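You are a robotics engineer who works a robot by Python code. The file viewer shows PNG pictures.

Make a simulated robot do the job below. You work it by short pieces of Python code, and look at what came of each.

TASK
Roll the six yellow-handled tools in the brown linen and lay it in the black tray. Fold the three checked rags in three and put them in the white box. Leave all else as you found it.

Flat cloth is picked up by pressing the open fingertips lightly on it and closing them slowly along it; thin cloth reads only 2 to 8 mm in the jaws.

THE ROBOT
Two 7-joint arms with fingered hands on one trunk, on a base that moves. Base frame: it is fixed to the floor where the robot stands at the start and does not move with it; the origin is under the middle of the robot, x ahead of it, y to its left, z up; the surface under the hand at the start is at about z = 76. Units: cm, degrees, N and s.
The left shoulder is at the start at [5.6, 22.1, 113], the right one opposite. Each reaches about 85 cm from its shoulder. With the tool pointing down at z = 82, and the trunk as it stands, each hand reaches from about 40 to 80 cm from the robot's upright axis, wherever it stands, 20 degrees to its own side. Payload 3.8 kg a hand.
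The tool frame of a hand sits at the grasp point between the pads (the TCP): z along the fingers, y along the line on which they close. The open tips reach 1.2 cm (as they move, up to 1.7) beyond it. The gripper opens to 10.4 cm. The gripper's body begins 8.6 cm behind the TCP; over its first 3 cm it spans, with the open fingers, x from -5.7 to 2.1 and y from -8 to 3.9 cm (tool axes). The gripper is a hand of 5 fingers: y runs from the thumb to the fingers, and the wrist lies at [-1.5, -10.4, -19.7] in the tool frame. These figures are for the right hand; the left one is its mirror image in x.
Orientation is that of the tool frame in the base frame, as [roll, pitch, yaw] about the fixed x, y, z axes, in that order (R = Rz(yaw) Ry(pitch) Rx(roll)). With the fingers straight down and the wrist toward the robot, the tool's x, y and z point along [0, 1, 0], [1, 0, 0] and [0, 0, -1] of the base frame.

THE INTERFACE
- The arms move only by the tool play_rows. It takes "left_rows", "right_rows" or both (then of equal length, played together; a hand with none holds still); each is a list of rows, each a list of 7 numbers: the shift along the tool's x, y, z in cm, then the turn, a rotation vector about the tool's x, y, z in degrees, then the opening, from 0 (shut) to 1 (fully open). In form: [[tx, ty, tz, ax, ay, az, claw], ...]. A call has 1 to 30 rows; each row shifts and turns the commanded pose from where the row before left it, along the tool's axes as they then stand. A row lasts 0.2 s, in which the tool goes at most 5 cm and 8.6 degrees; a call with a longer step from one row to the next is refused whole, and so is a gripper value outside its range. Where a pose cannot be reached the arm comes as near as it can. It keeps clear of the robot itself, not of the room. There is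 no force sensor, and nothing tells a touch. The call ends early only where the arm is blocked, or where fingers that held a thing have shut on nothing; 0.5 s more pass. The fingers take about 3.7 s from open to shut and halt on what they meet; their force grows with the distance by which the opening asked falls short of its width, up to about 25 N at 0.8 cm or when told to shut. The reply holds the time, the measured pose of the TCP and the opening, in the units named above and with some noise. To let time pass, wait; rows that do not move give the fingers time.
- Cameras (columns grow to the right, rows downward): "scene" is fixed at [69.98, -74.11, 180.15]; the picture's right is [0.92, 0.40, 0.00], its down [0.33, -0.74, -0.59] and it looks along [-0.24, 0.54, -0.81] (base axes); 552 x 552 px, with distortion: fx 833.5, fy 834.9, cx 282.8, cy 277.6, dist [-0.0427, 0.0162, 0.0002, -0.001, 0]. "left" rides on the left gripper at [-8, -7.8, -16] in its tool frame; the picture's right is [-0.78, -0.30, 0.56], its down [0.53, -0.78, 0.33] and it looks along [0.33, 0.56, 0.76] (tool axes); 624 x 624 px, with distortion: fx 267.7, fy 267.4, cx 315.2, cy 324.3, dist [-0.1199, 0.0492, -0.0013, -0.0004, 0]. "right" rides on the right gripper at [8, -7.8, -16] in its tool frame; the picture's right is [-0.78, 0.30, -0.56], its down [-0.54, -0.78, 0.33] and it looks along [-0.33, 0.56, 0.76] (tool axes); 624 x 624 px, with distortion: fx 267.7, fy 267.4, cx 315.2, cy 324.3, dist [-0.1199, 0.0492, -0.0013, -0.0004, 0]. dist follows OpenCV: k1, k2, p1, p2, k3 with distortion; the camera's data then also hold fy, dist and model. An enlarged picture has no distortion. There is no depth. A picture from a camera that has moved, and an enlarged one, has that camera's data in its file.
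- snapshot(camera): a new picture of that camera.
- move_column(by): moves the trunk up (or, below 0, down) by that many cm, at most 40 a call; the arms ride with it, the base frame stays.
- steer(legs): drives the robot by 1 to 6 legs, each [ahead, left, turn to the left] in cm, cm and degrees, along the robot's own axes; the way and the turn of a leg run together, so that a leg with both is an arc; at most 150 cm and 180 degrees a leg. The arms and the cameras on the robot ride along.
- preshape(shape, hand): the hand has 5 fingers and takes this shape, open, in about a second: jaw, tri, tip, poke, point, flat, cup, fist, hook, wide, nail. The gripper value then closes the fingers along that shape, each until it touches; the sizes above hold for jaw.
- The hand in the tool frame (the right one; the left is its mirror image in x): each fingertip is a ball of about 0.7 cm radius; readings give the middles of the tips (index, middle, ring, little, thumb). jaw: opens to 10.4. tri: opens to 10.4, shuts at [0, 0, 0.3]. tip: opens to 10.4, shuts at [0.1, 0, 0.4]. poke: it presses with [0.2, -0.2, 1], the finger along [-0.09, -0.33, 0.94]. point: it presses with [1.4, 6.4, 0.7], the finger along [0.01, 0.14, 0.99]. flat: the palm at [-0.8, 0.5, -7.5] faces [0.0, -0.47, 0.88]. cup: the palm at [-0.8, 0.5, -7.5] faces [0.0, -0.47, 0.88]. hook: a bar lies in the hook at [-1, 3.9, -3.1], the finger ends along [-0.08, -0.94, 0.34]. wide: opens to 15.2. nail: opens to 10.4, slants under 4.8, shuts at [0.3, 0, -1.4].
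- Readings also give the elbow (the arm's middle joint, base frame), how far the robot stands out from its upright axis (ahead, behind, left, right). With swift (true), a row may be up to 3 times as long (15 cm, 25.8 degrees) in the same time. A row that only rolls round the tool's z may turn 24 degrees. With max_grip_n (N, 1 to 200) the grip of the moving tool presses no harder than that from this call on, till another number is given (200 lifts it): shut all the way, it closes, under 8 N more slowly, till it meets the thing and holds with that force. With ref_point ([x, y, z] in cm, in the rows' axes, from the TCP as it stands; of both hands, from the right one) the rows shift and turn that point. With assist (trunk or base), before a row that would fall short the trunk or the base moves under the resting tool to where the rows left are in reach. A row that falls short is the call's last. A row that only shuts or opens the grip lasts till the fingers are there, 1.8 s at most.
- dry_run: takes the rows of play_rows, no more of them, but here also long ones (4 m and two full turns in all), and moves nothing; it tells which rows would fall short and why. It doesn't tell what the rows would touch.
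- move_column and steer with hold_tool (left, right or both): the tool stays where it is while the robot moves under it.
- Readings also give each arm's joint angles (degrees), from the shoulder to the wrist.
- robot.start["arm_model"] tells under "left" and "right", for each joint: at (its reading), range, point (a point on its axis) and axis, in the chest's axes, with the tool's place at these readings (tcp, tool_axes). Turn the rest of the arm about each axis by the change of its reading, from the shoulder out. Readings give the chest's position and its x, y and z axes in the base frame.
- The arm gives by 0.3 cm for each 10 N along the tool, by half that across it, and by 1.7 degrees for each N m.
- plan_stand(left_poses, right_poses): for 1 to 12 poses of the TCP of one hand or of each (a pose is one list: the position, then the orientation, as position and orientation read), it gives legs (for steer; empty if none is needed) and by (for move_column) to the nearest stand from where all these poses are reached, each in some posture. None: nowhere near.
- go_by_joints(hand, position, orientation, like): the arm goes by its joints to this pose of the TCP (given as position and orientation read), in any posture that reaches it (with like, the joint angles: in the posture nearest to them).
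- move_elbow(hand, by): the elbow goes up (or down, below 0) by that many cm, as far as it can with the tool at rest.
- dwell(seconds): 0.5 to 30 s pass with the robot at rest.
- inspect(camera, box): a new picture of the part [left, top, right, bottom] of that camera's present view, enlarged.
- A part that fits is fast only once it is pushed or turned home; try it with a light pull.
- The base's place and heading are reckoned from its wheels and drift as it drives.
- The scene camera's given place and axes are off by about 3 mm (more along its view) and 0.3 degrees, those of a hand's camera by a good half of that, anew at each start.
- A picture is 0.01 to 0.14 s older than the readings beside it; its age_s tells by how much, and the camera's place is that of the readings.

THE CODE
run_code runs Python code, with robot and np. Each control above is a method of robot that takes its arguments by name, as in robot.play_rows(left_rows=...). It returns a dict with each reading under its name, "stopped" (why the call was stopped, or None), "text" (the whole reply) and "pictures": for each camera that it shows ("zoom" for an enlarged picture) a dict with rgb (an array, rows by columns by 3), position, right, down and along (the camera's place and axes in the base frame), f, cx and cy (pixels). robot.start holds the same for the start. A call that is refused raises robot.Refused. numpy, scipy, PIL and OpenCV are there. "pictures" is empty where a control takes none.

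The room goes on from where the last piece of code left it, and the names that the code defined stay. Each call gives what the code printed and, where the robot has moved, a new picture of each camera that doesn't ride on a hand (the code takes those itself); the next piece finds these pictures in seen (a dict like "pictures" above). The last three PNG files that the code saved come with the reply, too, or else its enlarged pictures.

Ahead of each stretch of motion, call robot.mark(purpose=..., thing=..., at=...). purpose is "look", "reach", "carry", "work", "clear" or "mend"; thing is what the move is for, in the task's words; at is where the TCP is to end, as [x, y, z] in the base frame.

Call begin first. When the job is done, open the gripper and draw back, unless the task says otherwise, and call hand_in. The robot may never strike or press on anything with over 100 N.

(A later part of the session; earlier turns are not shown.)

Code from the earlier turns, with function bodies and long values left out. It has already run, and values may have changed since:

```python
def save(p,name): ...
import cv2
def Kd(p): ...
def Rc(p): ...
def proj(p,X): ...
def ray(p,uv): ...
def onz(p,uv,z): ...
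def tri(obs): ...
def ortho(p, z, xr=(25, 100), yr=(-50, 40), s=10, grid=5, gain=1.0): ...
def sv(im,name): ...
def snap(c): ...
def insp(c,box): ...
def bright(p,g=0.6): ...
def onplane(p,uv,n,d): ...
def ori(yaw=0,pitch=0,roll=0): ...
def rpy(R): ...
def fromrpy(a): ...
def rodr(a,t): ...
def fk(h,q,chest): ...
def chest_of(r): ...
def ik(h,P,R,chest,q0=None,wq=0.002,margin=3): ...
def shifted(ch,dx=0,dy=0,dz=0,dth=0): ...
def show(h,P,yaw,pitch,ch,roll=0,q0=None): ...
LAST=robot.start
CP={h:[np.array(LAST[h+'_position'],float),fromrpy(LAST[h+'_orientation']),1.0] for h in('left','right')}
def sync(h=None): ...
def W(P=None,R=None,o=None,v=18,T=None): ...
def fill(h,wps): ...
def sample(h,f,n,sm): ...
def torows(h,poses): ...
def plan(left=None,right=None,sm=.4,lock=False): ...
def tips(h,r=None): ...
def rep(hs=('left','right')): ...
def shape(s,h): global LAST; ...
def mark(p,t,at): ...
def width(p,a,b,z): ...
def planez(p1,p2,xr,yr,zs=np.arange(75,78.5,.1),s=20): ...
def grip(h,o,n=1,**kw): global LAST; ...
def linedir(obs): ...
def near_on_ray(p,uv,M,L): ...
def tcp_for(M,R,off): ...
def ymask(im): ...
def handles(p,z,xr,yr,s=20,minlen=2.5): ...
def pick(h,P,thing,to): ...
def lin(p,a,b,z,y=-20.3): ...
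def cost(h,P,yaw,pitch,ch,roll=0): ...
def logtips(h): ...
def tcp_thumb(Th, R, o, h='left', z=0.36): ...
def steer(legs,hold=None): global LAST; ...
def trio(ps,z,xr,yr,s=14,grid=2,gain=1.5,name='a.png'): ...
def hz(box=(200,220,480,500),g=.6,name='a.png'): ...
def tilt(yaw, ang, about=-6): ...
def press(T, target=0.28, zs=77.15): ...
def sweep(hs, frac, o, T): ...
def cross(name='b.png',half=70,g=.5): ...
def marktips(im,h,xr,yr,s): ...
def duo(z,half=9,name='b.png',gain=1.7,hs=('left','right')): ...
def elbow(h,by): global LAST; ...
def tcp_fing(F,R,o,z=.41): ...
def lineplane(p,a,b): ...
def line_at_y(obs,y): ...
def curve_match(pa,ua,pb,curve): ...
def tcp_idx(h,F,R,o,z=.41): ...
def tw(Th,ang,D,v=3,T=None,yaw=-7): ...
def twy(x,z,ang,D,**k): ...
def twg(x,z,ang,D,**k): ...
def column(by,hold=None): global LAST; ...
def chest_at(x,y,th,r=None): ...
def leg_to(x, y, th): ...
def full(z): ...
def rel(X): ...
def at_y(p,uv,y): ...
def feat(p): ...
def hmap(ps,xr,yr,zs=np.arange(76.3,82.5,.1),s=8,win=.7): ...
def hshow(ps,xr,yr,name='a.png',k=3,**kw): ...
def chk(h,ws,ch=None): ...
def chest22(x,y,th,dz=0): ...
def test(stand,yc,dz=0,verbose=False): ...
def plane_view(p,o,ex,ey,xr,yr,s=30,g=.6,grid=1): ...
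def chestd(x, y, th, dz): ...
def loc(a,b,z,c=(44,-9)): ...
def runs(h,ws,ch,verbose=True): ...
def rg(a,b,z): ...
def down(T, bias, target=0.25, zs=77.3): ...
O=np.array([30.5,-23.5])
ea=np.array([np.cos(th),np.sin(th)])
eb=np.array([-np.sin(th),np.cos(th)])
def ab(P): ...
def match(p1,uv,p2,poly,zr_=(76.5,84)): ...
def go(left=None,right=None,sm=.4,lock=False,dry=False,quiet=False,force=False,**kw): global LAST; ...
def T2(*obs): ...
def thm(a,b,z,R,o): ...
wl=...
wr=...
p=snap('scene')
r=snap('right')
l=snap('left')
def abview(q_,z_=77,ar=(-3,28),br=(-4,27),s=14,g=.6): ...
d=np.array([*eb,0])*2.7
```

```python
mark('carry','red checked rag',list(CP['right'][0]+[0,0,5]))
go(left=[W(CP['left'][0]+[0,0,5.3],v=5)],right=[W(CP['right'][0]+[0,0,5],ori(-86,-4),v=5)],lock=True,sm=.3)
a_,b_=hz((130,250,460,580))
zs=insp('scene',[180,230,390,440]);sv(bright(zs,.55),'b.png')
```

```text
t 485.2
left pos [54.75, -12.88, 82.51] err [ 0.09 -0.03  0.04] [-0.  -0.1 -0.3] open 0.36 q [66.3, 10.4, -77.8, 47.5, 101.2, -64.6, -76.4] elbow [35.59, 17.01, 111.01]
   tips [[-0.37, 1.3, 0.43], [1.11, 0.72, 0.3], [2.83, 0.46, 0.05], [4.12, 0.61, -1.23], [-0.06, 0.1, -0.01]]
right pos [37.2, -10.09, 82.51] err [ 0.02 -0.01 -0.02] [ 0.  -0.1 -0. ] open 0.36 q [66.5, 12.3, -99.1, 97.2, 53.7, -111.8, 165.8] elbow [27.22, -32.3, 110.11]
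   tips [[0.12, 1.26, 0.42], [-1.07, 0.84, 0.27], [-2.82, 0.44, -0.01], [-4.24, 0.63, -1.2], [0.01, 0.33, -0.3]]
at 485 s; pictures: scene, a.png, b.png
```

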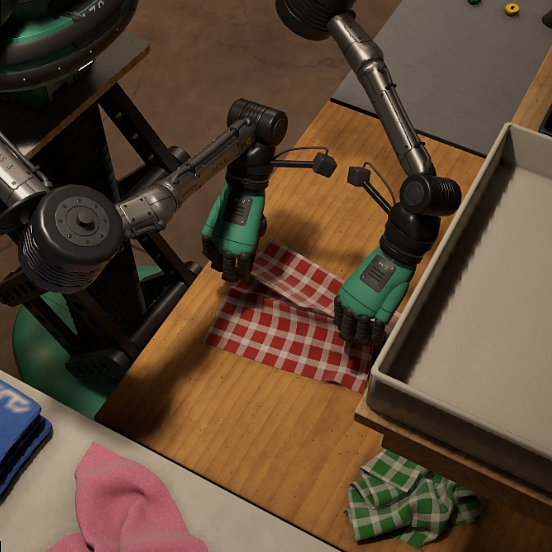

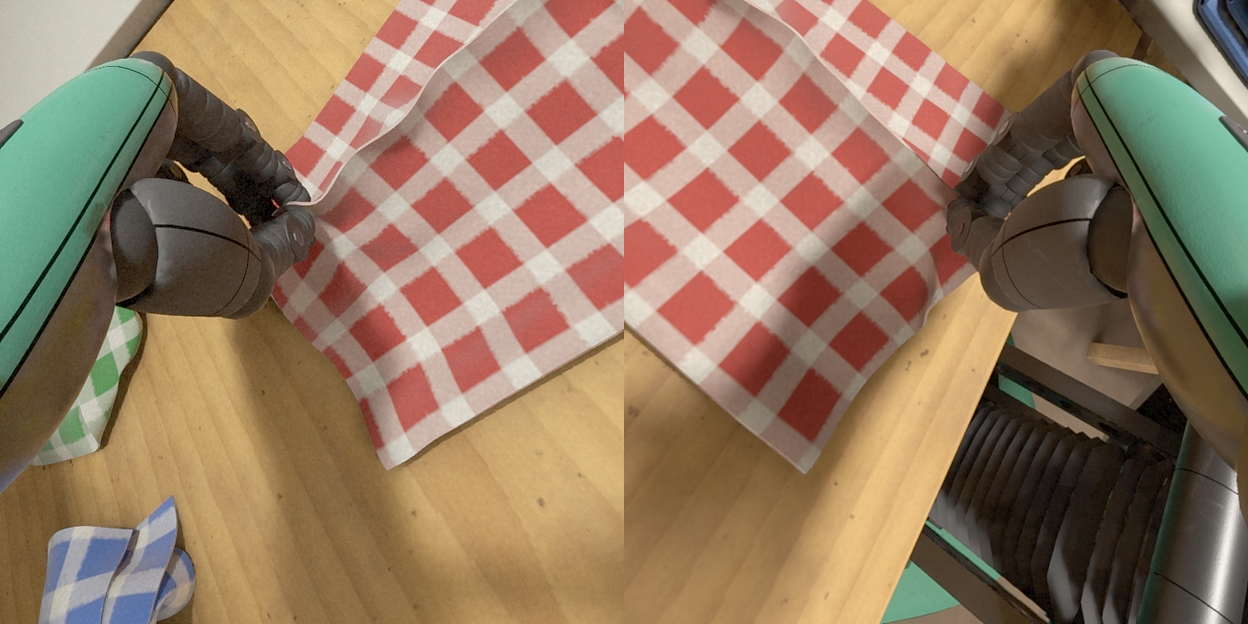

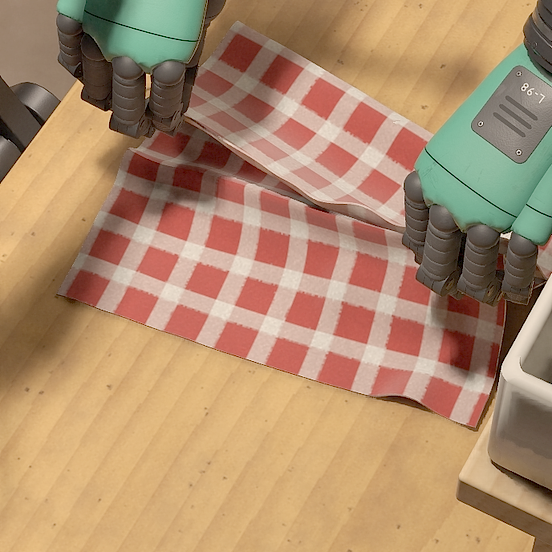

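```python
print('near hem corner',ab(onz(zs,(56,295),76.7)),'far hem corner',ab(onz(zs,(476,428),76.7)))
for uv in [(100,215),(122,165),(135,148),(215,172),(300,205)]:
    print(uv,[ab(onz(zs,uv,z_)) for z_ in (76.7,77.7,78.7,79.7)])
print('fold near',ab(onz(zs,(237,22),77.2)),'R frame',ab(onz(b_,(181,472),76.9)),'fold far L',ab(onz(a_,(390,468),77)))
print([ab(t) for t in tips('right')],[ab(t) for t in tips('left')])
zs2=insp('scene',[200,250,290,340]);sv(bright(zs2,.5),'a.png')
```

```text
near hem corner [ 2.6  3.2 76.7] far hem corner [26.3  8.6 76.7]
(100, 215) [array([ 1.6,  8.9, 76.7]), array([ 2. ,  8.4, 77.7]), array([ 2.5,  7.9, 78.7]), array([ 2.9,  7.3, 79.7])]
(122, 165) [array([ 0.7, 12.4, 76.7]), array([ 1.1, 11.8, 77.7]), array([ 1.6, 11.3, 78.7]), array([ 2. , 10.8, 79.7])]
(135, 148) [array([ 0.6, 13.8, 76.7]), array([ 1.1, 13.2, 77.7]), array([ 1.5, 12.7, 78.7]), array([ 1.9, 12.1, 79.7])]
(215, 172) [array([ 5.4, 14.9, 76.7]), array([ 5.8, 14.3, 77.7]), array([ 6.2, 13.7, 78.7]), array([ 6.7, 13.2, 79.7])]
(300, 205) [array([10.8, 15.6, 76.7]), array([11.1, 15. , 77.7]), array([11.5, 14.4, 78.7]), array([11.8, 13.9, 79.7])]
fold near [ 0.7 24.5 77.2] R frame [ 2.  24.1 76.9] fold far L [26.4 22.6 77. ]
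[array([ 4.9, 13.1, 82. ]), array([ 3.7, 13.3, 82.2]), array([ 1.9, 13.2, 82.5]), array([ 0.5, 12.6, 83.7]), array([ 4.6, 14. , 82.8])] [array([21.7, 13.1, 82.1]), array([23.2, 13.4, 82.2]), array([25. , 13.3, 82.5]), array([26.2, 12.9, 83.7]), array([22.2, 14.2, 82.5])]
at 485 s; pictures: a.png
```

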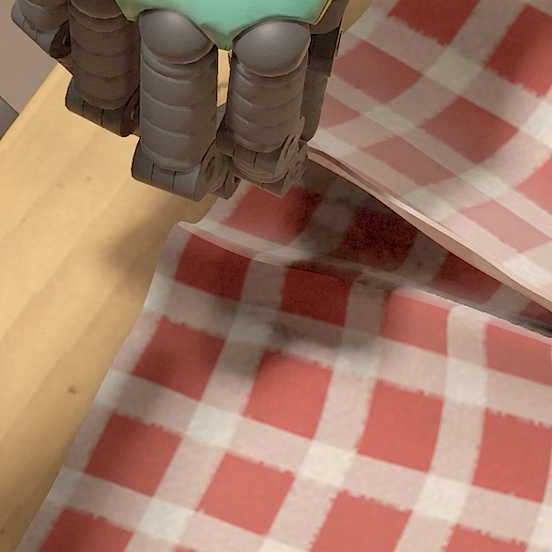

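```python
mark('mend','red checked rag',rg(4.6,13.4,77.6))
go(right=[W(rg(4.5,14.6,80.6),v=4),W(rg(4.5,14.0,80.6),ori(-87,-2),o=.5,T=1.8)],sm=.2)
a_,b_=hz((130,250,460,580))
zs2=insp('scene',[200,250,290,340]);sv(bright(zs2,.5),'b.png')
```

```text
t 488.3
right pos [37.19, -10.34, 80.53] err [ 0.06  0.04 -0.07] [ 0.  -0.2 -0. ] open 5.07 q [65.5, 10.3, -101.4, 93.3, 52.9, -110.8, 166.7] elbow [27.21, -31.41, 109.58]
   tips [[0.59, 3.3, 0.41], [-1.12, 3.31, 0.39], [-2.8, 3.48, 0.0], [-4.34, 3.63, -1.22], [-0.04, -3.42, 0.33]]
at 488 s; pictures: scene, a.png, b.png
```

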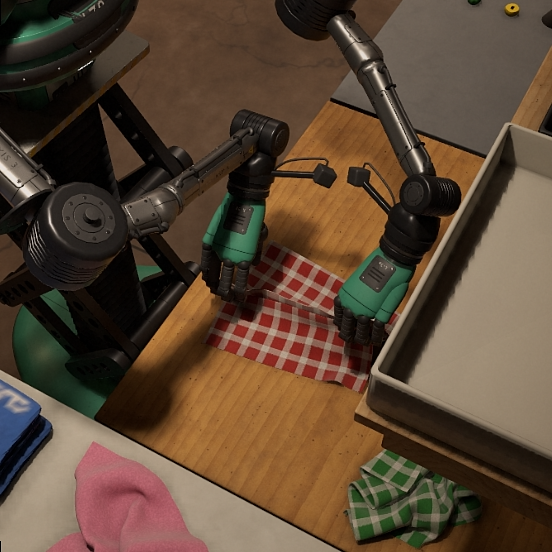

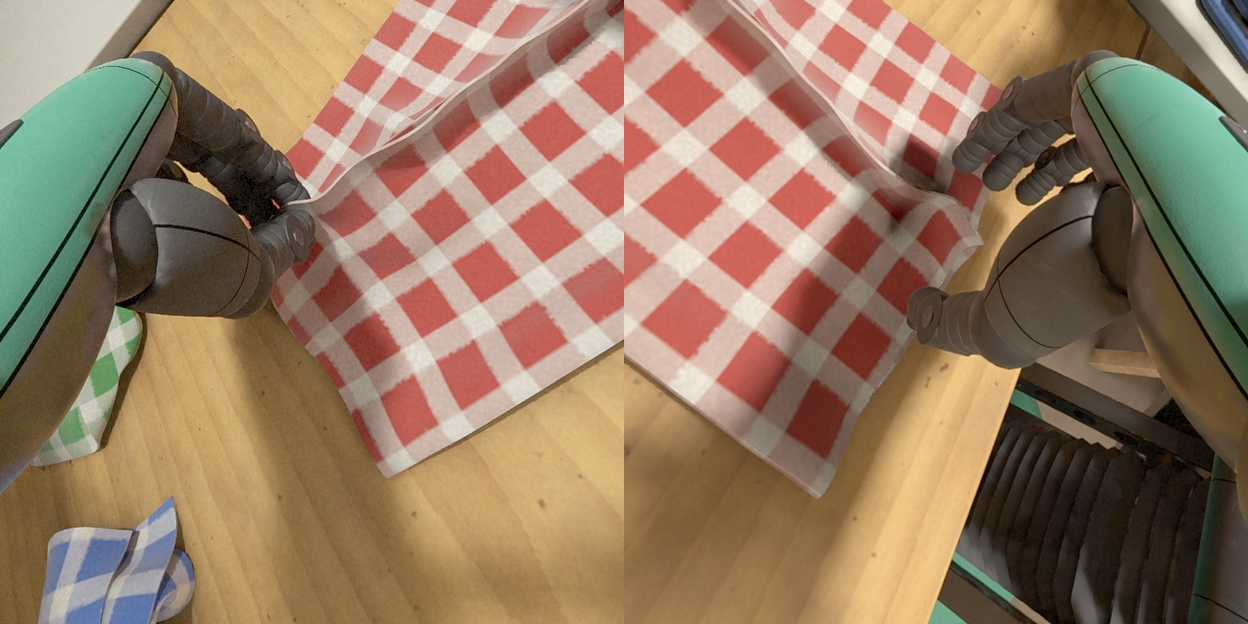

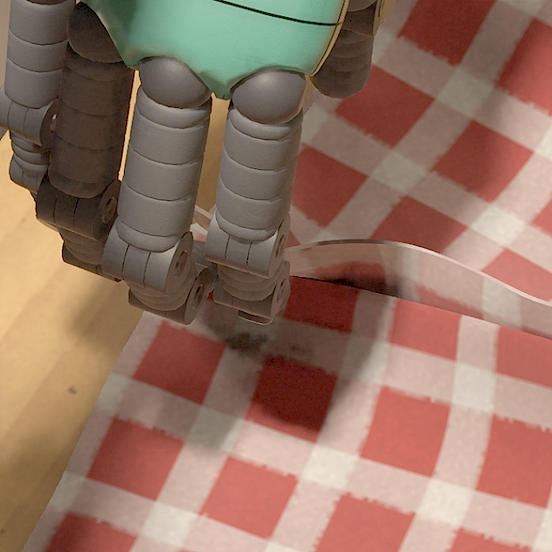

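```python
go(right=[W(rg(5.0,13.8,77.45),v=4)],sm=.2)
go(right=[W(rg(5.0,14.1,77.42),o=.05,T=2.2)],sm=0)
grip('right',0,1)
a_,b_=hz((130,250,460,580))
zs2=insp('scene',[200,250,290,340]);sv(bright(zs2,.5),'b.png')
```

```text
t 489.8
right pos [37.63, -10.66, 77.64] err [ 0.03 -0.01  0.19] [-0.5 -0.3 -0.1] open 5.07 q [63.2, 9.1, -103.0, 88.2, 50.3, -107.6, 165.2] elbow [26.69, -30.6, 108.5]
   tips [[0.65, 3.23, 0.4], [-1.1, 3.25, 0.36], [-2.8, 3.48, 0.0], [-4.34, 3.63, -1.22], [-0.04, -3.42, 0.33]]
t 492.8
right pos [37.68, -10.27, 77.56] err [0.04 0.09 0.14] [-0.1 -0.2 -0.1] open 1.02 q [63.0, 8.6, -102.8, 87.7, 50.4, -107.4, 165.0] elbow [26.7, -30.39, 108.39]
   tips [[0.72, 1.22, 0.37], [-1.14, 1.2, 0.3], [-2.85, 0.76, 0.05], [-4.35, 1.09, -1.25], [0.3, -0.22, -0.07]]
right pos [37.73, -10.23, 77.58] err [0.09 0.13 0.16] [ 0.  -0.3 -0. ] open 0.84 q [63.1, 8.6, -102.8, 87.7, 50.3, -107.4, 165.0] elbow [26.7, -30.39, 108.39]
   tips [[0.56, 1.15, 0.41], [-1.14, 1.2, 0.3], [-2.84, 0.72, -0.06], [-4.22, 0.78, -1.15], [0.13, -0.12, -0.06]]
at 494 s; pictures: scene, a.png, b.png
```

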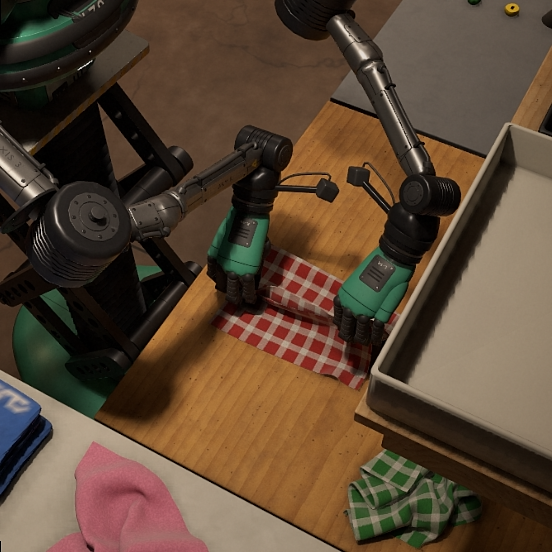

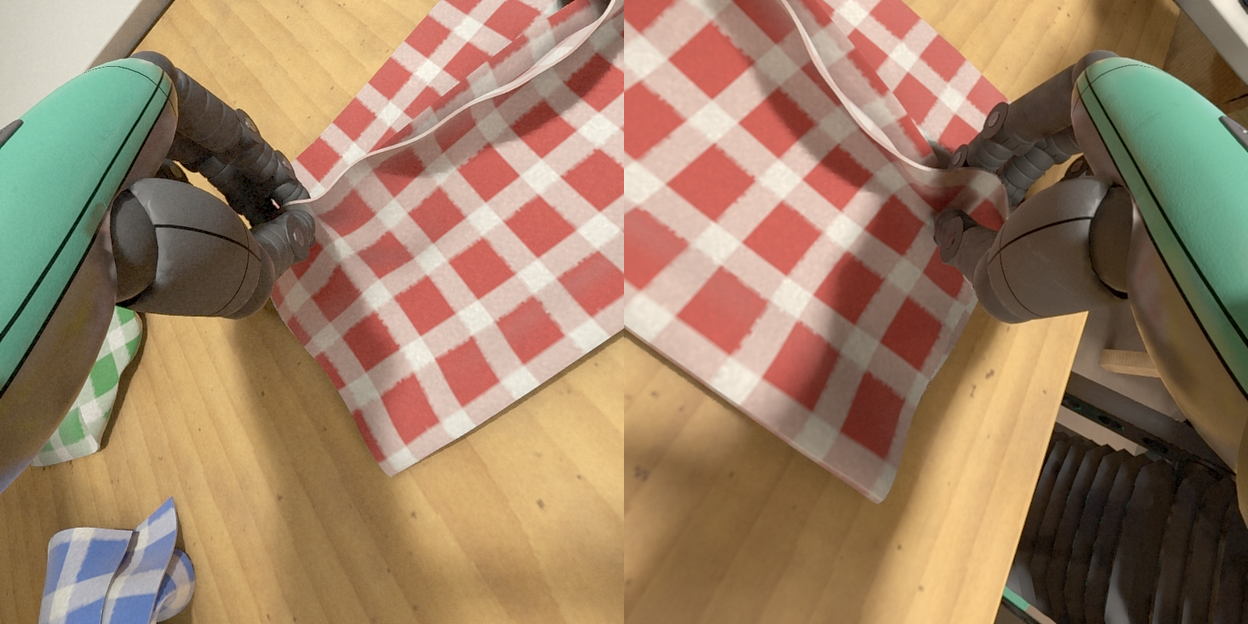

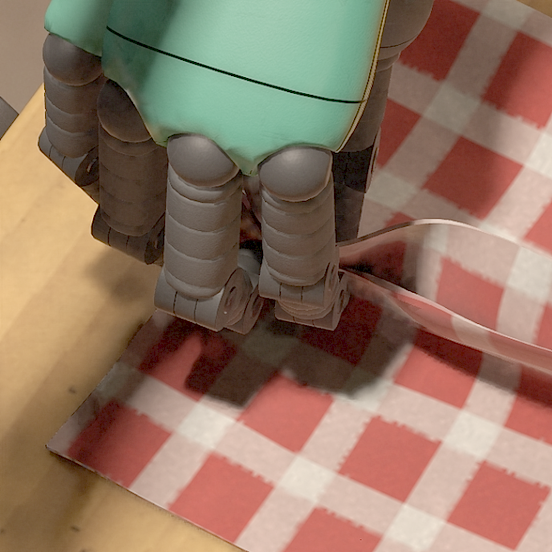

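```python
def pair(c,ang,z,half,pitch=0,inw=11,v=12,o=None,T=None,dz=0):
    u=np.array([-np.sin(np.radians(ang)),np.cos(np.radians(ang))]);c=np.array(c,float)
    return (W([*(c+half*u),z+dz/2],tilt(ang-inw,pitch,ang),o,v,T),W([*(c-half*u),z-dz/2],tilt(ang+inw,pitch,ang),o,v,T))
def gop(ps,**kw): return go(left=[q_[0] for q_ in ps],right=[q_[1] for q_ in ps],lock=True,**kw)
c0=(CP['left'][0][:2]+CP['right'][0][:2])/2;print(c0,np.linalg.norm(CP['left'][0][:2]-CP['right'][0][:2]))
ps=[pair(c0,-96,84,8.7,-3,v=6,dz=1),pair(c0+[1,-1],-80,90,8.7,0),pair([48,-17],-45,96,8.7,8),pair([50,-21],-5,102,8.7,25)]
mark('carry','red checked rag',list(ps[-1][1]['P']))
gop(ps)
p=snap('scene');r=snap('right');l=snap('left')
sv(np.concatenate([bright(l,.6),bright(r,.6)],1),'a.png')
```

```text
[ 46.15393084 -11.60233429] 17.201162751395618
t 498.3
left pos [50.84, -12.35, 102.11] err [ 0.08 -0.02  0.11] [ 0.1  0.1 -0.3] open 0.33 q [66.8, 27.0, -80.3, 119.0, 6.8, -89.5, 74.5] elbow [35.3, 25.31, 111.99]
   tips [[-0.31, 1.4, 0.47], [1.11, 0.72, 0.3], [2.83, 0.46, 0.05], [4.12, 0.61, -1.23], [-0.06, 0.1, -0.01]]
right pos [49.25, -29.67, 101.97] err [ 0.01 -0.   -0.03] [0.1 0.  0. ] open 0.03 q [111.5, 72.2, -125.2, 131.1, 15.7, -44.3, 80.4] elbow [9.02, -53.4, 125.59]
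   tips [[0.61, 1.37, 0.61], [-1.15, 0.8, 0.46], [-2.79, 0.17, 0.02], [-4.22, 0.46, -1.2], [-0.04, 0.21, -0.12]]
at 498 s; pictures: scene, a.png
```

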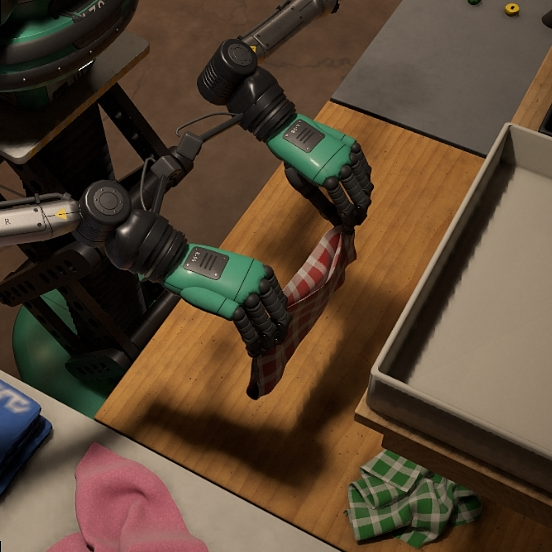

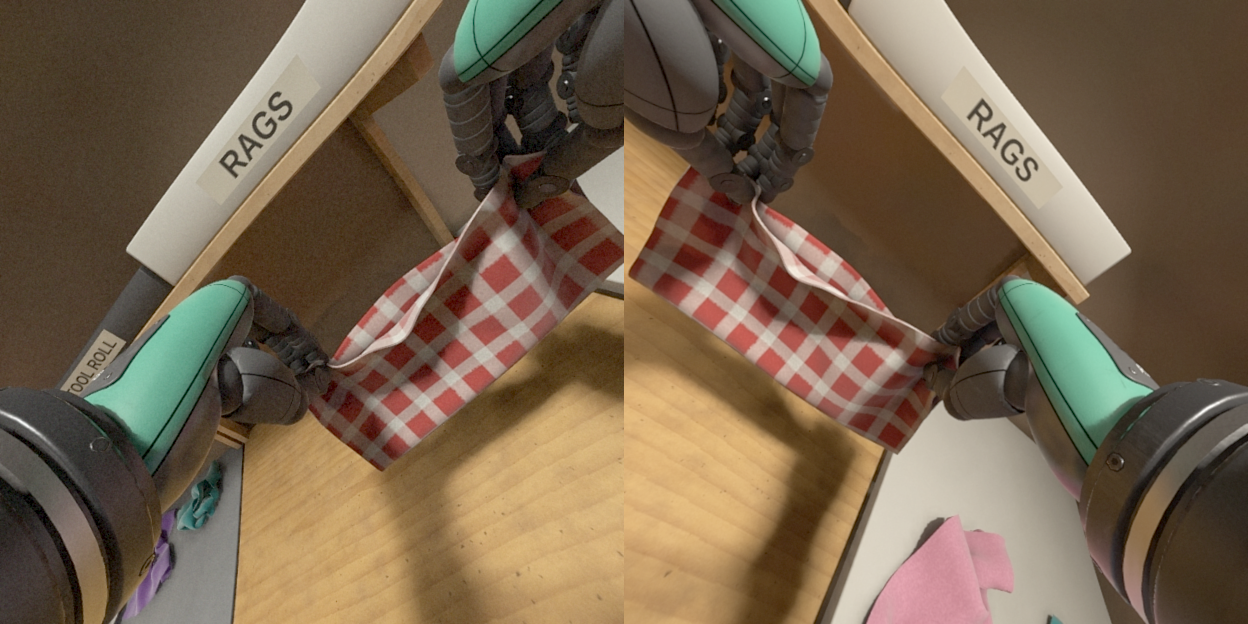

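```python
zs=insp('scene',[215,215,405,405]);sv(bright(zs,.45),'a.png')
print('FL rim',tri([(p,(508,125)),(l,(128,250))]),'FR rim',tri([(p,(372,371)),(r,(507,250))]))
print('bottom corners',tri([(l,(383,470)),(r,(5,277))]),tri([(p,(255,398)),(r,(275,453))]))
zb=insp('scene',[352,110,552,480]);sv(bright(zb,.6),'b.png')
print(LAST['right_elbow'],LAST['left_elbow'])
```

```text
FL rim (array([ 65.83,  -5.92, 119.15]), [0.04, 0.04]) FR rim (array([ 62.96, -39.32, 119.35]), [0.17, 0.17])
bottom corners (array([49.6 , -8.93, 90.88]), [0.29, 0.29]) (array([ 48.49, -33.59,  93.2 ]), [0.13, 0.13])
[9.02, -53.4, 125.59] [35.3, 25.31, 111.99]
at 498 s; pictures: a.png, b.png
```

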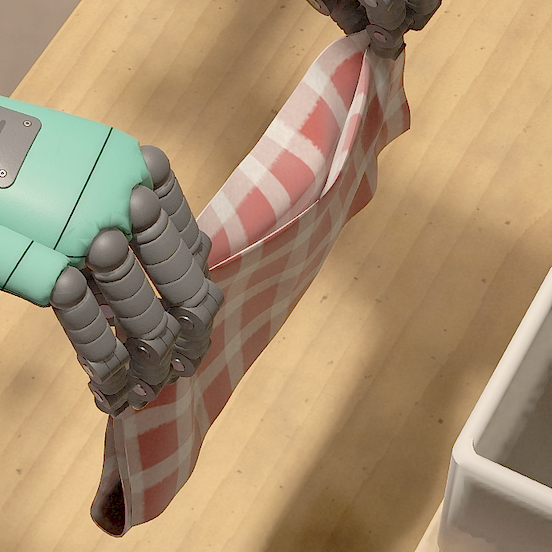

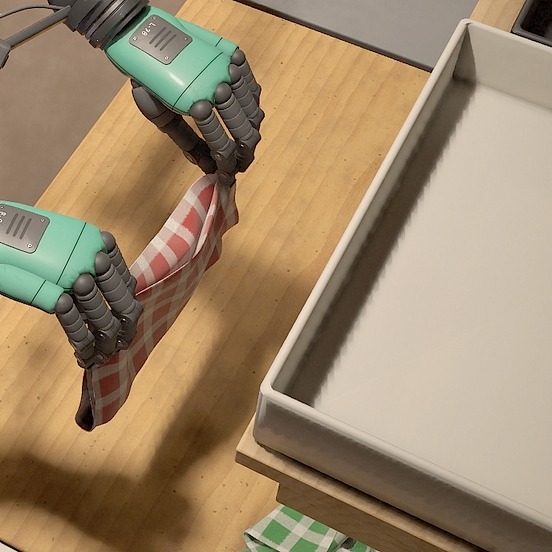

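```python
BF=np.array([64.4,-22.6]);bd=np.array([np.cos(np.radians(-4.9)),np.sin(np.radians(-4.9))])
def bx(d,s=0): return BF+d*bd+s*np.array([-bd[1],bd[0]])
def reach(ps,ch):
    for i,h in enumerate(('left','right')):
        q=np.array(LAST[h+'_joint angles']);out=[]
        for pp in ps:
            q,e,pts=ik(h,np.array(pp[i]['P']),pp[i]['R'],ch,q);out.append((round(float(e),1),int(q[3]),int(q[5])))
        print(h,out)
ps=[pair([52,-21.5],-5,131,8.9,35,14),pair(bx(8),-5,131.5,8.9,40,14),pair(bx(18.5),-5,127,8.9,42,14),pair(bx(18),-5,123,8.9,42,14),pair(bx(13),-5,119,8.9,32,14),pair(bx(9),-5,115.8,8.9,22,14)]
for st in ((3,-2.95,-9),(6,-3.3,-10)): reach(ps,chestd(*st,0))
```

```text
left [(0.0, 117, -91), (0.0, 72, -56), (0.5, 11, -21), (0.2, 10, -19), (0.0, 44, -40), (0.0, 53, -49)]
right [(0.0, 128, -42), (0.0, 79, -22), (0.0, 28, -11), (0.0, 31, -8), (0.0, 53, -21), (0.0, 61, -31)]
left [(0.0, 123, -97), (0.0, 82, -62), (0.0, 44, -38), (0.0, 46, -37), (0.0, 61, -48), (0.0, 67, -56)]
right [(0.0, 133, -45), (0.0, 87, -25), (0.0, 48, -8), (0.0, 50, -10), (0.0, 65, -15), (0.0, 71, -19)]
at 498 s; pictures: none, as the robot has not moved
```

```python
mark('carry','red checked rag',[*bx(17.5,-8.9),126])
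column(12)
ps=[pair([53,-21.5],-5,131,8.85,35,14,v=15,dz=2),pair(bx(4),-5,131.8,8.85,40,14,v=15,dz=2),pair(bx(14),-5,129.5,8.85,42,14,dz=2),pair(bx(17.3),-5,125.5,8.85,42,14,v=8,dz=2)]
gop(ps)
p=snap('scene');r=snap('right');l=snap('left')
sv(np.concatenate([bright(l,.6),bright(r,.6)],1),'a.png')
```

```text
None [-43.1, 2.6] [0.26, -2.28, 136.07] [[0.9874, -0.1582, -0.0027], [0.1582, 0.9874, 0.0002], [0.0026, -0.0006, 1.0]] [53.0, 37.0, 36.0, 56.0]
left pos [50.88, -12.38, 113.95] err [0. 0. 0.] [0. 0. 0.] open 0.33 q [34.3, 14.4, -53.4, 115.8, -11.9, -85.6, 46.9] elbow [25.89, 21.09, 113.19]
   tips [[-0.31, 1.4, 0.47], [1.11, 0.72, 0.3], [2.83, 0.46, 0.05], [4.12, 0.61, -1.23], [-0.06, 0.1, -0.01]]
right pos [49.25, -29.67, 113.81] err [0. 0. 0.] [0. 0. 0.] open 0.03 q [54.4, 71.6, -68.1, 127.7, 19.6, -47.8, 61.3] elbow [6.6, -52.79, 130.1]
   tips [[0.61, 1.37, 0.61], [-1.15, 0.8, 0.46], [-2.79, 0.17, 0.02], [-4.22, 0.46, -1.2], [-0.04, 0.21, -0.12]]
t 505.5
left pos [82.41, -15.2, 126.61] err [0.   0.06 0.11] [-0.2  0.1  0.1] open 0.33 q [80.9, -6.0, -58.6, 27.6, 2.7, -30.4, 46.3] elbow [35.11, 9.0, 133.01]
   tips [[-0.22, 1.27, 0.44], [1.11, 0.72, 0.3], [2.83, 0.46, 0.05], [4.12, 0.61, -1.23], [-0.06, 0.1, -0.01]]
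right pos [80.94, -32.88, 124.5] err [0.07 0.01 0.  ] [ 0.2  0.3 -0. ] open 0.03 q [81.1, 20.3, -72.6, 38.5, 58.2, -14.5, 6.4] elbow [27.28, -36.5, 132.41]
   tips [[0.61, 1.37, 0.61], [-1.15, 0.8, 0.46], [-2.79, 0.17, 0.02], [-4.22, 0.46, -1.2], [-0.04, 0.21, -0.12]]
at 506 s; pictures: scene, a.png
```

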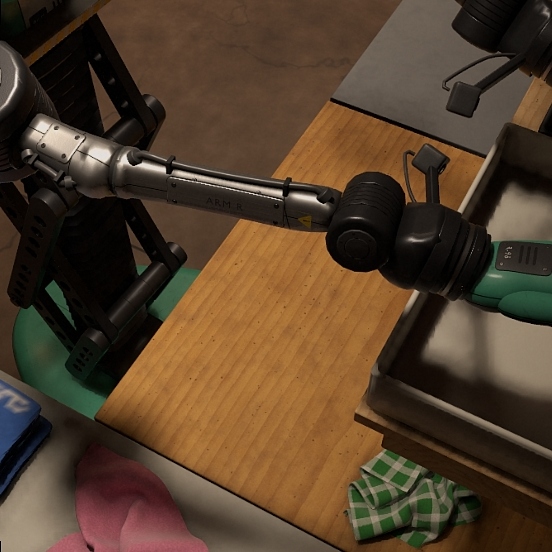

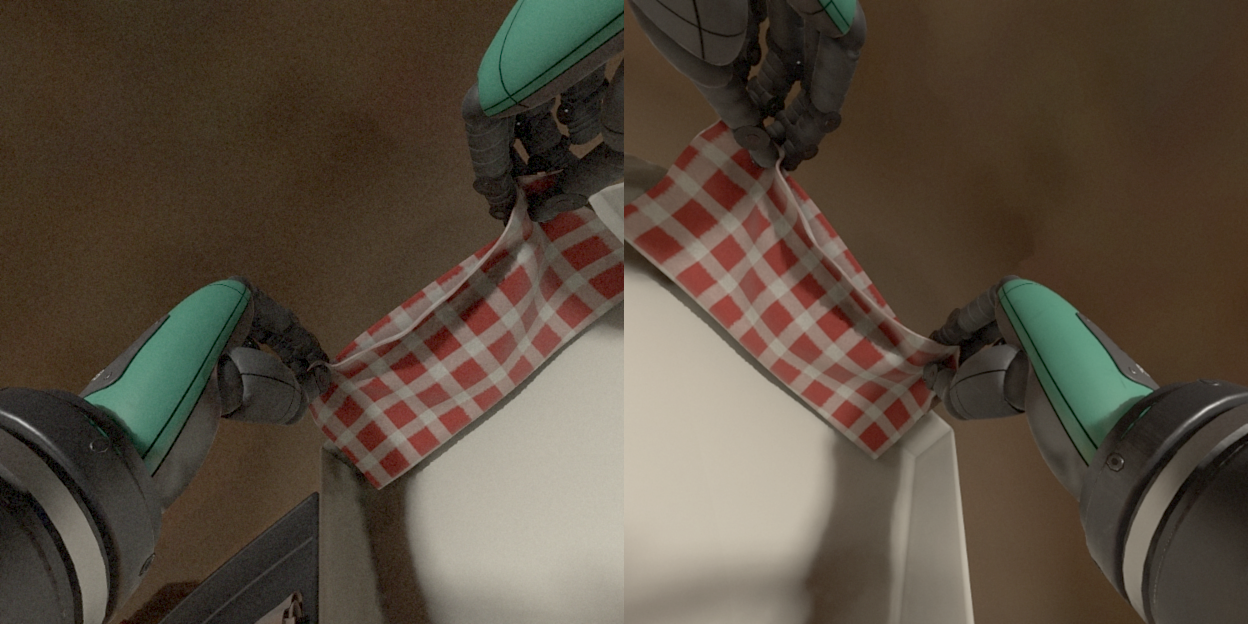

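```python
print(onz(r,(324,427),119.3),onz(l,(322,447),119.3),'floor corner',onz(r,(281,452),113.6))
print(tri([(l,(381,489)),(r,(0,235))]))
mark('carry','red checked rag',[*bx(9.3,-8.9),116])
ps=[pair(bx(16.5),-5,123.2,8.85,41,14,v=6,dz=2),pair(bx(13.5),-6,120.2,8.85,34,14,v=7,dz=1.3),pair(bx(10.5),-8,117.4,8.85,24,14,v=7,dz=.5),pair(bx(8.8),-9,116.2,8.85,18,14,v=4)]
gop(ps,sm=.3)
p=snap('scene');r=snap('right');l=snap('left')
sv(np.concatenate([bright(l,.6),bright(r,.6)],1),'a.png')
```

```text
[ 86.60535631 -41.0119641  119.3       ] [ 88.04926024  -8.18772107 119.3       ] floor corner [ 86.83321092 -40.28311247 113.6       ]
(array([ 83.84, -10.8 , 115.05]), [0.47, 0.47])
t 508.9
left pos [74.58, -14.59, 116.35] err [0.03 0.02 0.15] [ 0.  -0.  -0.1] open 0.33 q [73.0, 3.6, -60.0, 48.0, 29.2, -50.6, 30.3] elbow [35.7, 13.8, 128.9]
   tips [[-0.22, 1.27, 0.44], [1.11, 0.72, 0.3], [2.83, 0.46, 0.05], [4.12, 0.61, -1.23], [-0.06, 0.1, -0.01]]
right pos [71.79, -32.07, 116.28] err [0.01 0.02 0.08] [-0.1  0.4  0.2] open 0.03 q [76.4, 31.7, -72.0, 62.1, 53.5, -42.8, 20.9] elbow [24.1, -41.61, 130.71]
   tips [[0.61, 1.37, 0.61], [-1.15, 0.8, 0.46], [-2.79, 0.17, 0.02], [-4.22, 0.46, -1.2], [-0.04, 0.21, -0.12]]
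at 509 s; pictures: scene, a.png
```

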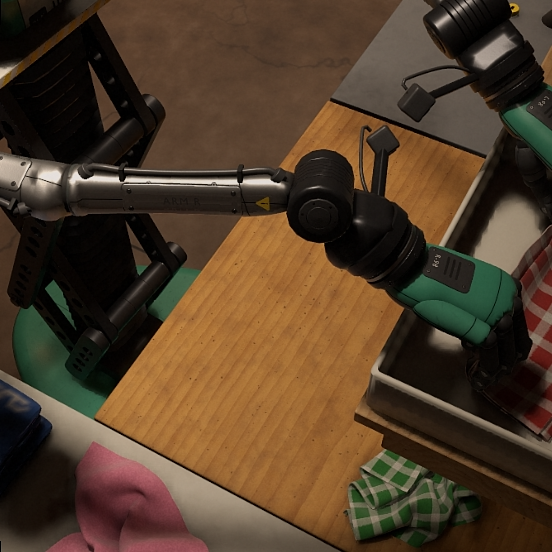

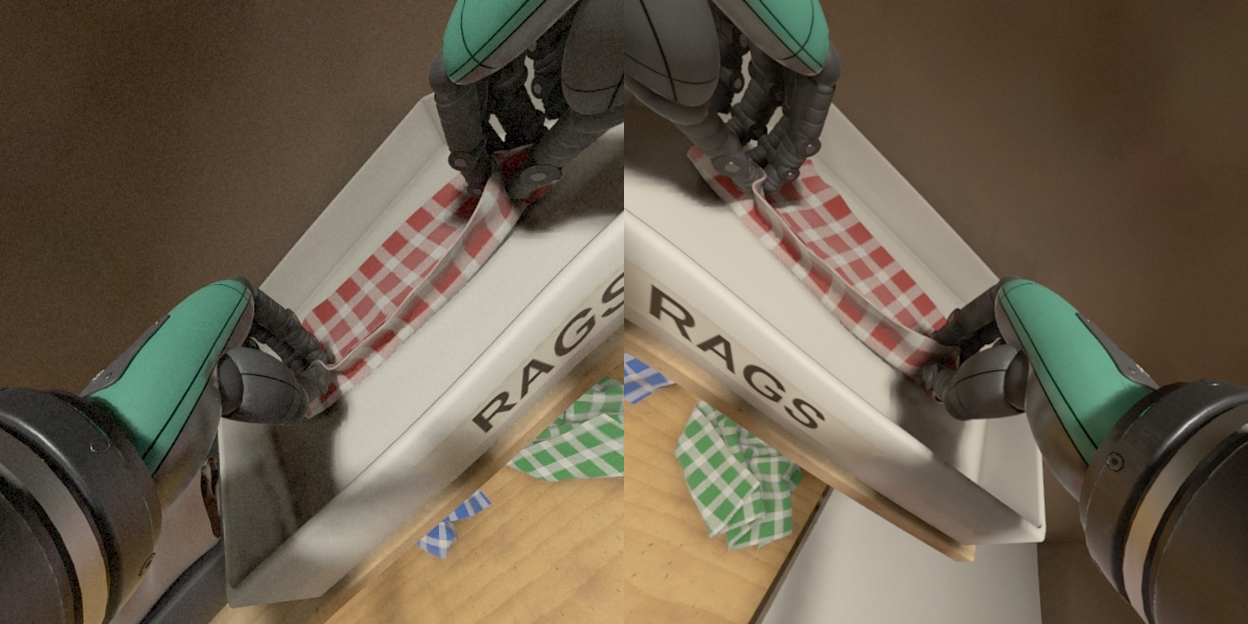

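```python
mark('clear','red checked rag',[*bx(3,-10),128])
ps=[pair(bx(7.6),-8,116.4,8.85,16,14,o=.3,T=1.3),pair(bx(5.8),-7,118.0,8.85,10,14,v=4),pair(bx(5),-6,123,9.2,10,14,v=8,o=.4),pair(bx(1),-5,128,10,18,14,v=10)]
gop(ps,sm=.3)
p=snap('scene');r=snap('right');l=snap('left')
sv(np.concatenate([bright(l,.6),bright(r,.6)],1),'a.png')
```

```text
t 513.0
left pos [66.4, -12.67, 128.13] err [0.13 0.05 0.13] [-0.2  0.4  0.3] open 4.05 q [77.1, 14.0, -57.7, 79.0, 30.2, -77.4, 41.0] elbow [36.61, 19.08, 130.99]
   tips [[-0.62, 2.78, 0.44], [1.07, 2.8, 0.4], [2.75, 2.72, 0.01], [4.34, 3.08, -1.24], [-0.06, -2.81, 0.34]]
right pos [64.58, -32.65, 128.08] err [ 0.06 -0.    0.08] [ 0.2  0.3 -0.2] open 4.2 q [83.3, 45.9, -67.1, 84.3, 61.9, -56.9, 20.3] elbow [19.6, -47.11, 134.5]
   tips [[0.64, 2.84, 0.31], [-1.06, 2.73, 0.41], [-2.85, 2.75, -0.02], [-4.25, 3.01, -1.22], [-0.01, -2.93, 0.28]]
at 513 s; pictures: scene, a.png
```

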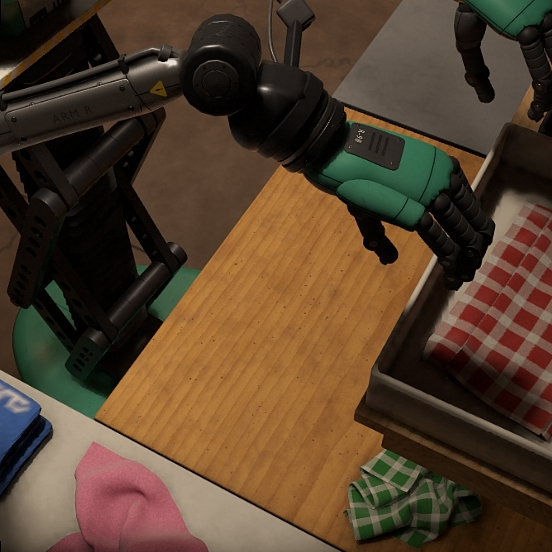

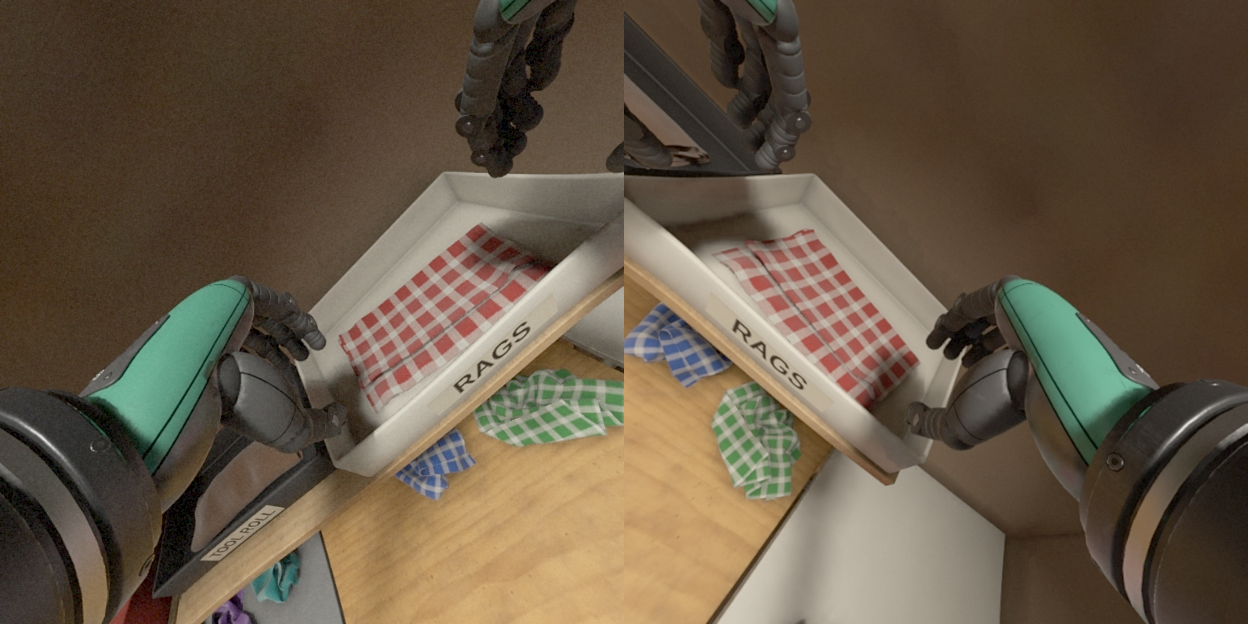

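```python
zl=insp('left',[325,200,565,440]);zr=insp('right',[80,205,310,435]);zs=insp('scene',[400,190,552,450])
def boxview(q_,z_=114.3,s=15): return plane_view(q_,[*BF,z_],[bd[1],-bd[0],0],[*bd,0],(-17,17),(0,24),s=s,g=.6,grid=2)
sv(np.concatenate([np.concatenate([boxview(zl),boxview(zr)],1),np.concatenate([boxview(zs),boxview(zs)*0],1)],0),'a.png')
sv(np.concatenate([bright(zl,.6),bright(zr,.6)],1),'b.png')
gl=insp('left',[464,330,624,490]);gr=insp('right',[68,375,198,505]);sv(np.concatenate([bright(gl,.7),bright(gr,.7)],1),'c.png')
```

```text
at 513 s; pictures: a.png, b.png, c.png
```

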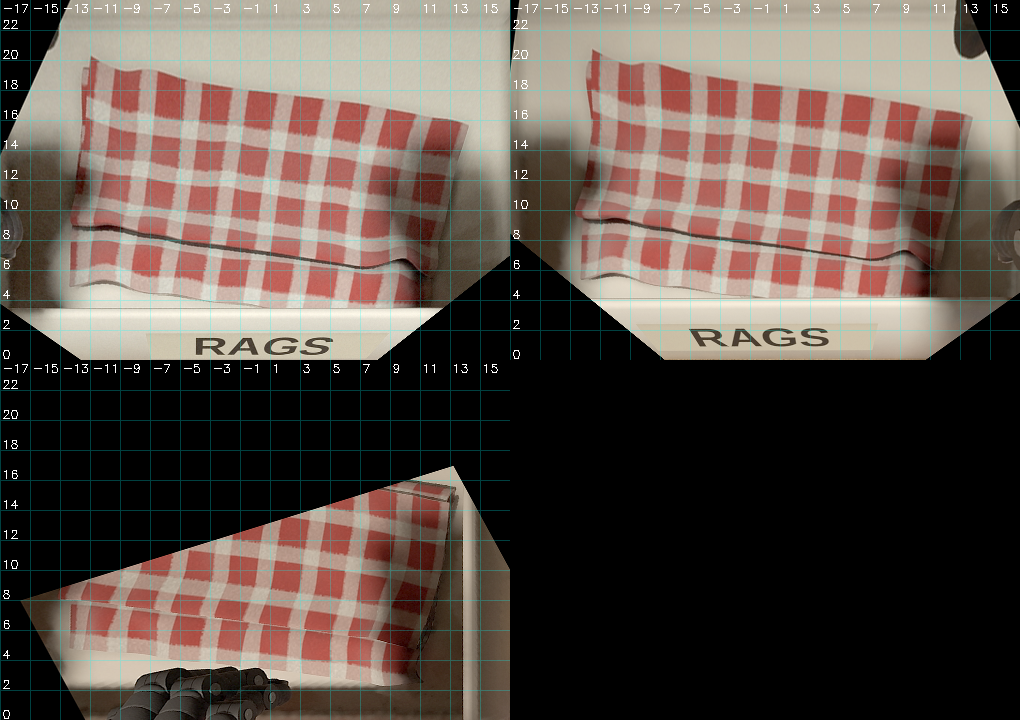

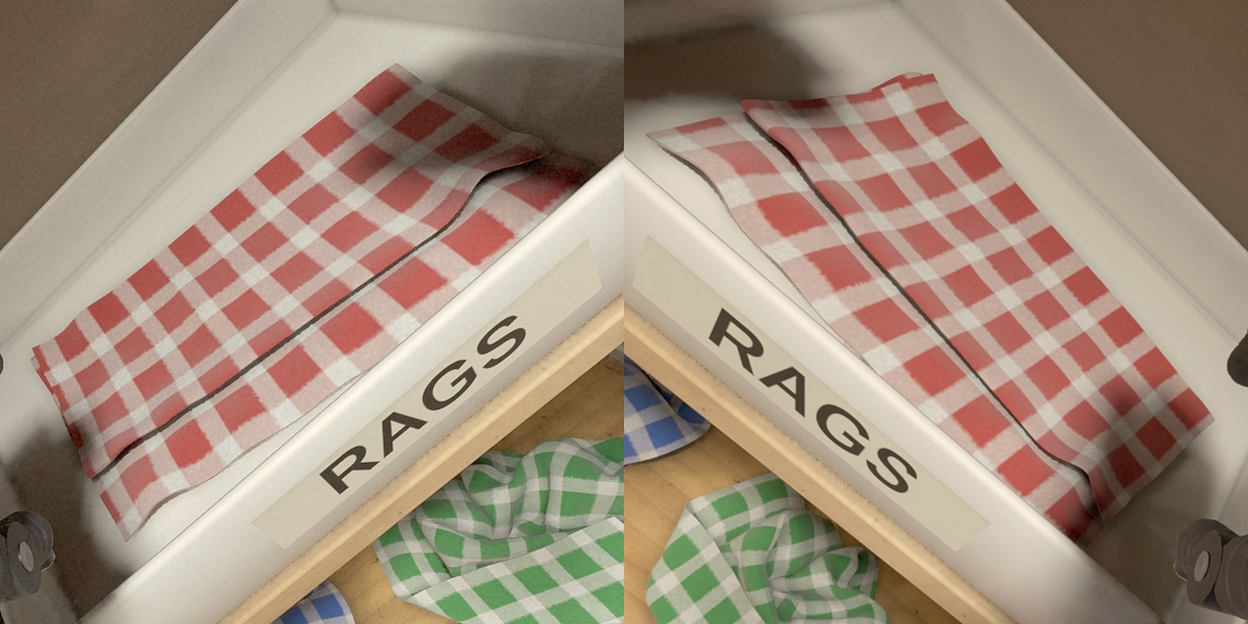

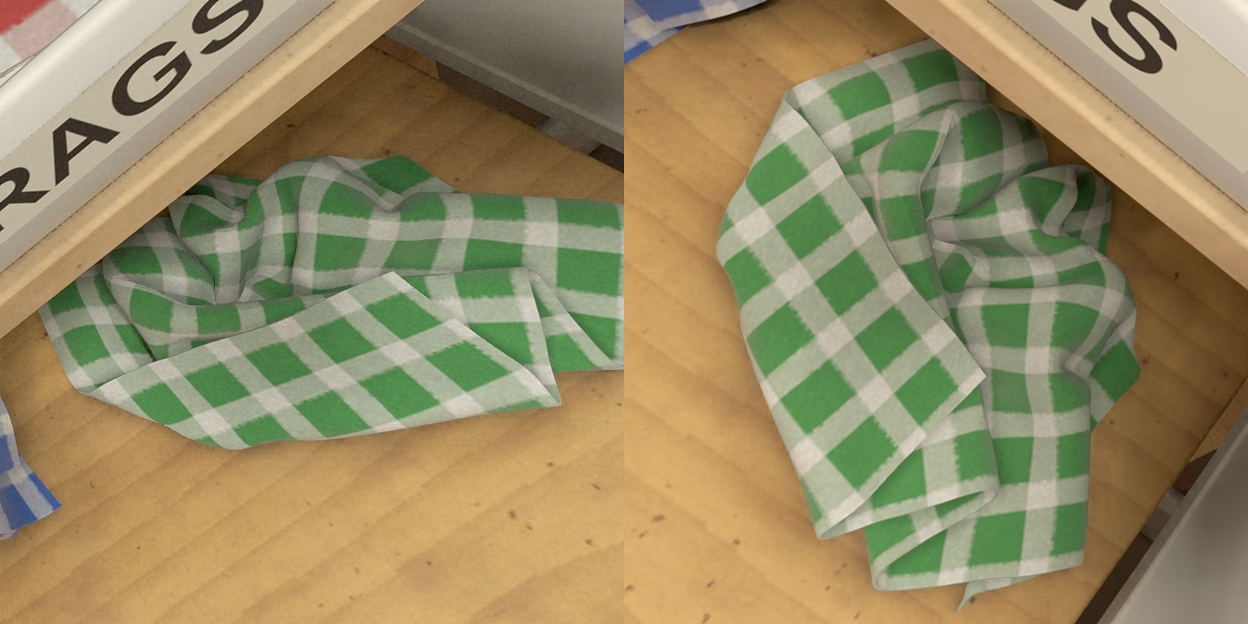

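```python
def ds(P):
    d=np.array(P[:2])-BF;return np.round([d@bd,d@np.array([-bd[1],bd[0]]),P[2]],1)
def T3(*obs):
    P,res=tri(list(obs));return ds(P),res
print('front left hem',T3((zl,(128,541)),(zr,(22,133))))
print('fold2 left',T3((zl,(88,476)),(zr,(118,100))))
print('back left top',T3((zl,(33,347)),(zr,(311,75))))
print('back right top',T3((zl,(397,64)),(zr,(590,419))))
print('fold2 right',T3((zl,(545,155)),(zr,(478,525))))
print('arch',T3((zl,(483,175)),(zr,(458,470))))
ch=chest_of(LAST)
for s_ in (-3,0,3):
    runs('right',[([*bx(7,s_),115.3],-12,0),([*bx(7,s_),115.3],0,0)],ch)
runs('left',[([*bx(8,8),115.3],-14,0),([*bx(7,2),115.3],-14,0)],ch)
sv(bright(zs,.5),'a.png')
```

```text
front left hem (array([  5.2,  12.3, 114.2]), [0.24, 0.24])
fold2 left (array([  8.7,  12. , 115.3]), [0.2, 0.2])
back left top (array([ 18.8,  10.5, 115.6]), [0.15, 0.15])
back right top (array([ 13.9, -13.1, 116. ]), [0.21, 0.21])
fold2 right (array([  5.5, -11.4, 114.6]), [0.09, 0.09])
arch (array([  5.3,  -8.8, 116.6]), [0.17, 0.17])
r [ 71. -26. 115.] -12 0 0.0 [ 83.  14. -75.  43.  55. -63.  35.] [ 29. -33. 133.]
r [ 71. -26. 115.] 0 0 0.0 [ 82.  15. -71.  42.  61. -60.  18.] [ 28. -34. 133.]
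r [ 71. -23. 115.] -12 0 0.0 [ 84.  10. -75.  41.  54. -63.  37.] [ 29. -31. 133.]
r [ 71. -23. 115.] 0 0 0.0 [ 83.  11. -72.  41.  60. -60.  21.] [ 29. -32. 133.]
r [ 72. -20. 115.] -12 0 0.0 [ 84.   5. -76.  38.  53. -63.  39.] [ 30. -29. 134.]
r [ 72. -20. 115.] 0 0 0.0 [ 83.   7. -73.  38.  59. -60.  23.] [ 29. -30. 133.]
l [ 73. -15. 115.] -14 0 0.7 [ 85. -15. -53.  11.  38. -56.  23.] [ 34.   5. 135.]
l [ 72. -21. 115.] -14 0 2.0 [ 85. -20. -53.  11.  34. -54.  29.] [ 32.   3. 135.]
at 513 s; pictures: a.png
```

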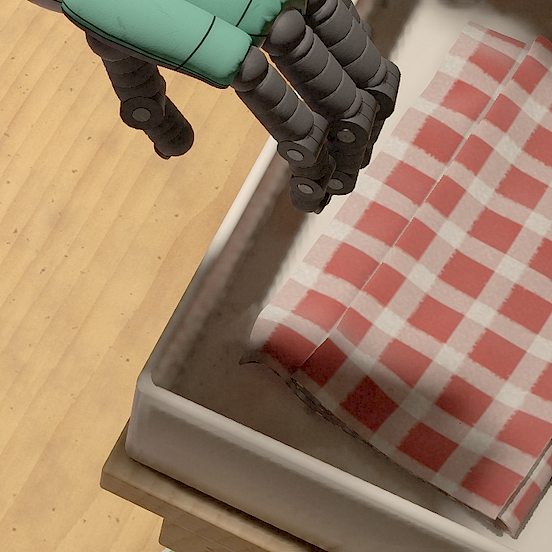

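```python
R=ori(-15,7);o=.35
def thb(d,s,z,R,o): return tcp_thumb(np.array([*bx(d,s),z]),R,o)
runs('right',[(thb(5.3,7.5,114.6,R,o),-15,7)],chest_of(LAST))
mark('mend','red checked rag',list(thb(5.3,7.5,114.6,R,o)))
wl=[W([58,4,128],ori(-35,20),.45,v=14),W([54,12,124],ori(-35,25),v=14)]
wr=[W([66,-26,127],ori(-5,14),v=14),W(thb(5.6,7.5,122.5,R,o),R,o,v=12),W(thb(5.4,7.5,117,R,o),v=7)]
go(left=wl,right=wr)
zr=insp('right',[150,270,420,540]);zs=insp('scene',[440,140,552,300])
sv(np.concatenate([bright(zr,.5),cv2.resize(bright(zs,.45),(624,624))],1),'a.png')
sv(np.concatenate([plane_view(zr,[*BF,z_],[bd[1],-bd[0],0],[*bd,0],(-15,0),(0,20),s=26,g=.5,grid=1) for z_ in (114,115.2)],1),'b.png')
```

```text
r [ 73. -16. 115.] -15 7 0.0 [ 83.   2. -78.  41.  44. -62.  52.] [ 30. -28. 133.]
t 516.0
left pos [54.05, 12.04, 124.15] err [0.05 0.04 0.15] [ 0.  -0.  -0.1] open 4.62 q [37.3, 83.2, -32.5, 127.3, 66.5, -38.0, 24.9] elbow [17.19, 46.6, 133.69]
   tips [[-0.56, 2.96, 0.37], [1.1, 3.05, 0.42], [2.64, 3.17, 0.04], [4.32, 3.31, -1.13], [-0.05, -3.08, 0.3]]
right pos [72.9, -16.17, 117.67] err [0.11 0.05 0.01] [-0.2  0.1  0.2] open 3.75 q [84.8, 1.3, -76.2, 39.5, 44.1, -63.4, 49.2] elbow [29.89, -27.1, 134.18]
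   tips [[0.57, 2.53, 0.37], [-1.03, 2.53, 0.49], [-2.75, 2.57, 0.04], [-4.21, 2.84, -1.23], [0.05, -2.62, 0.32]]
at 516 s; pictures: scene, a.png, b.png
```

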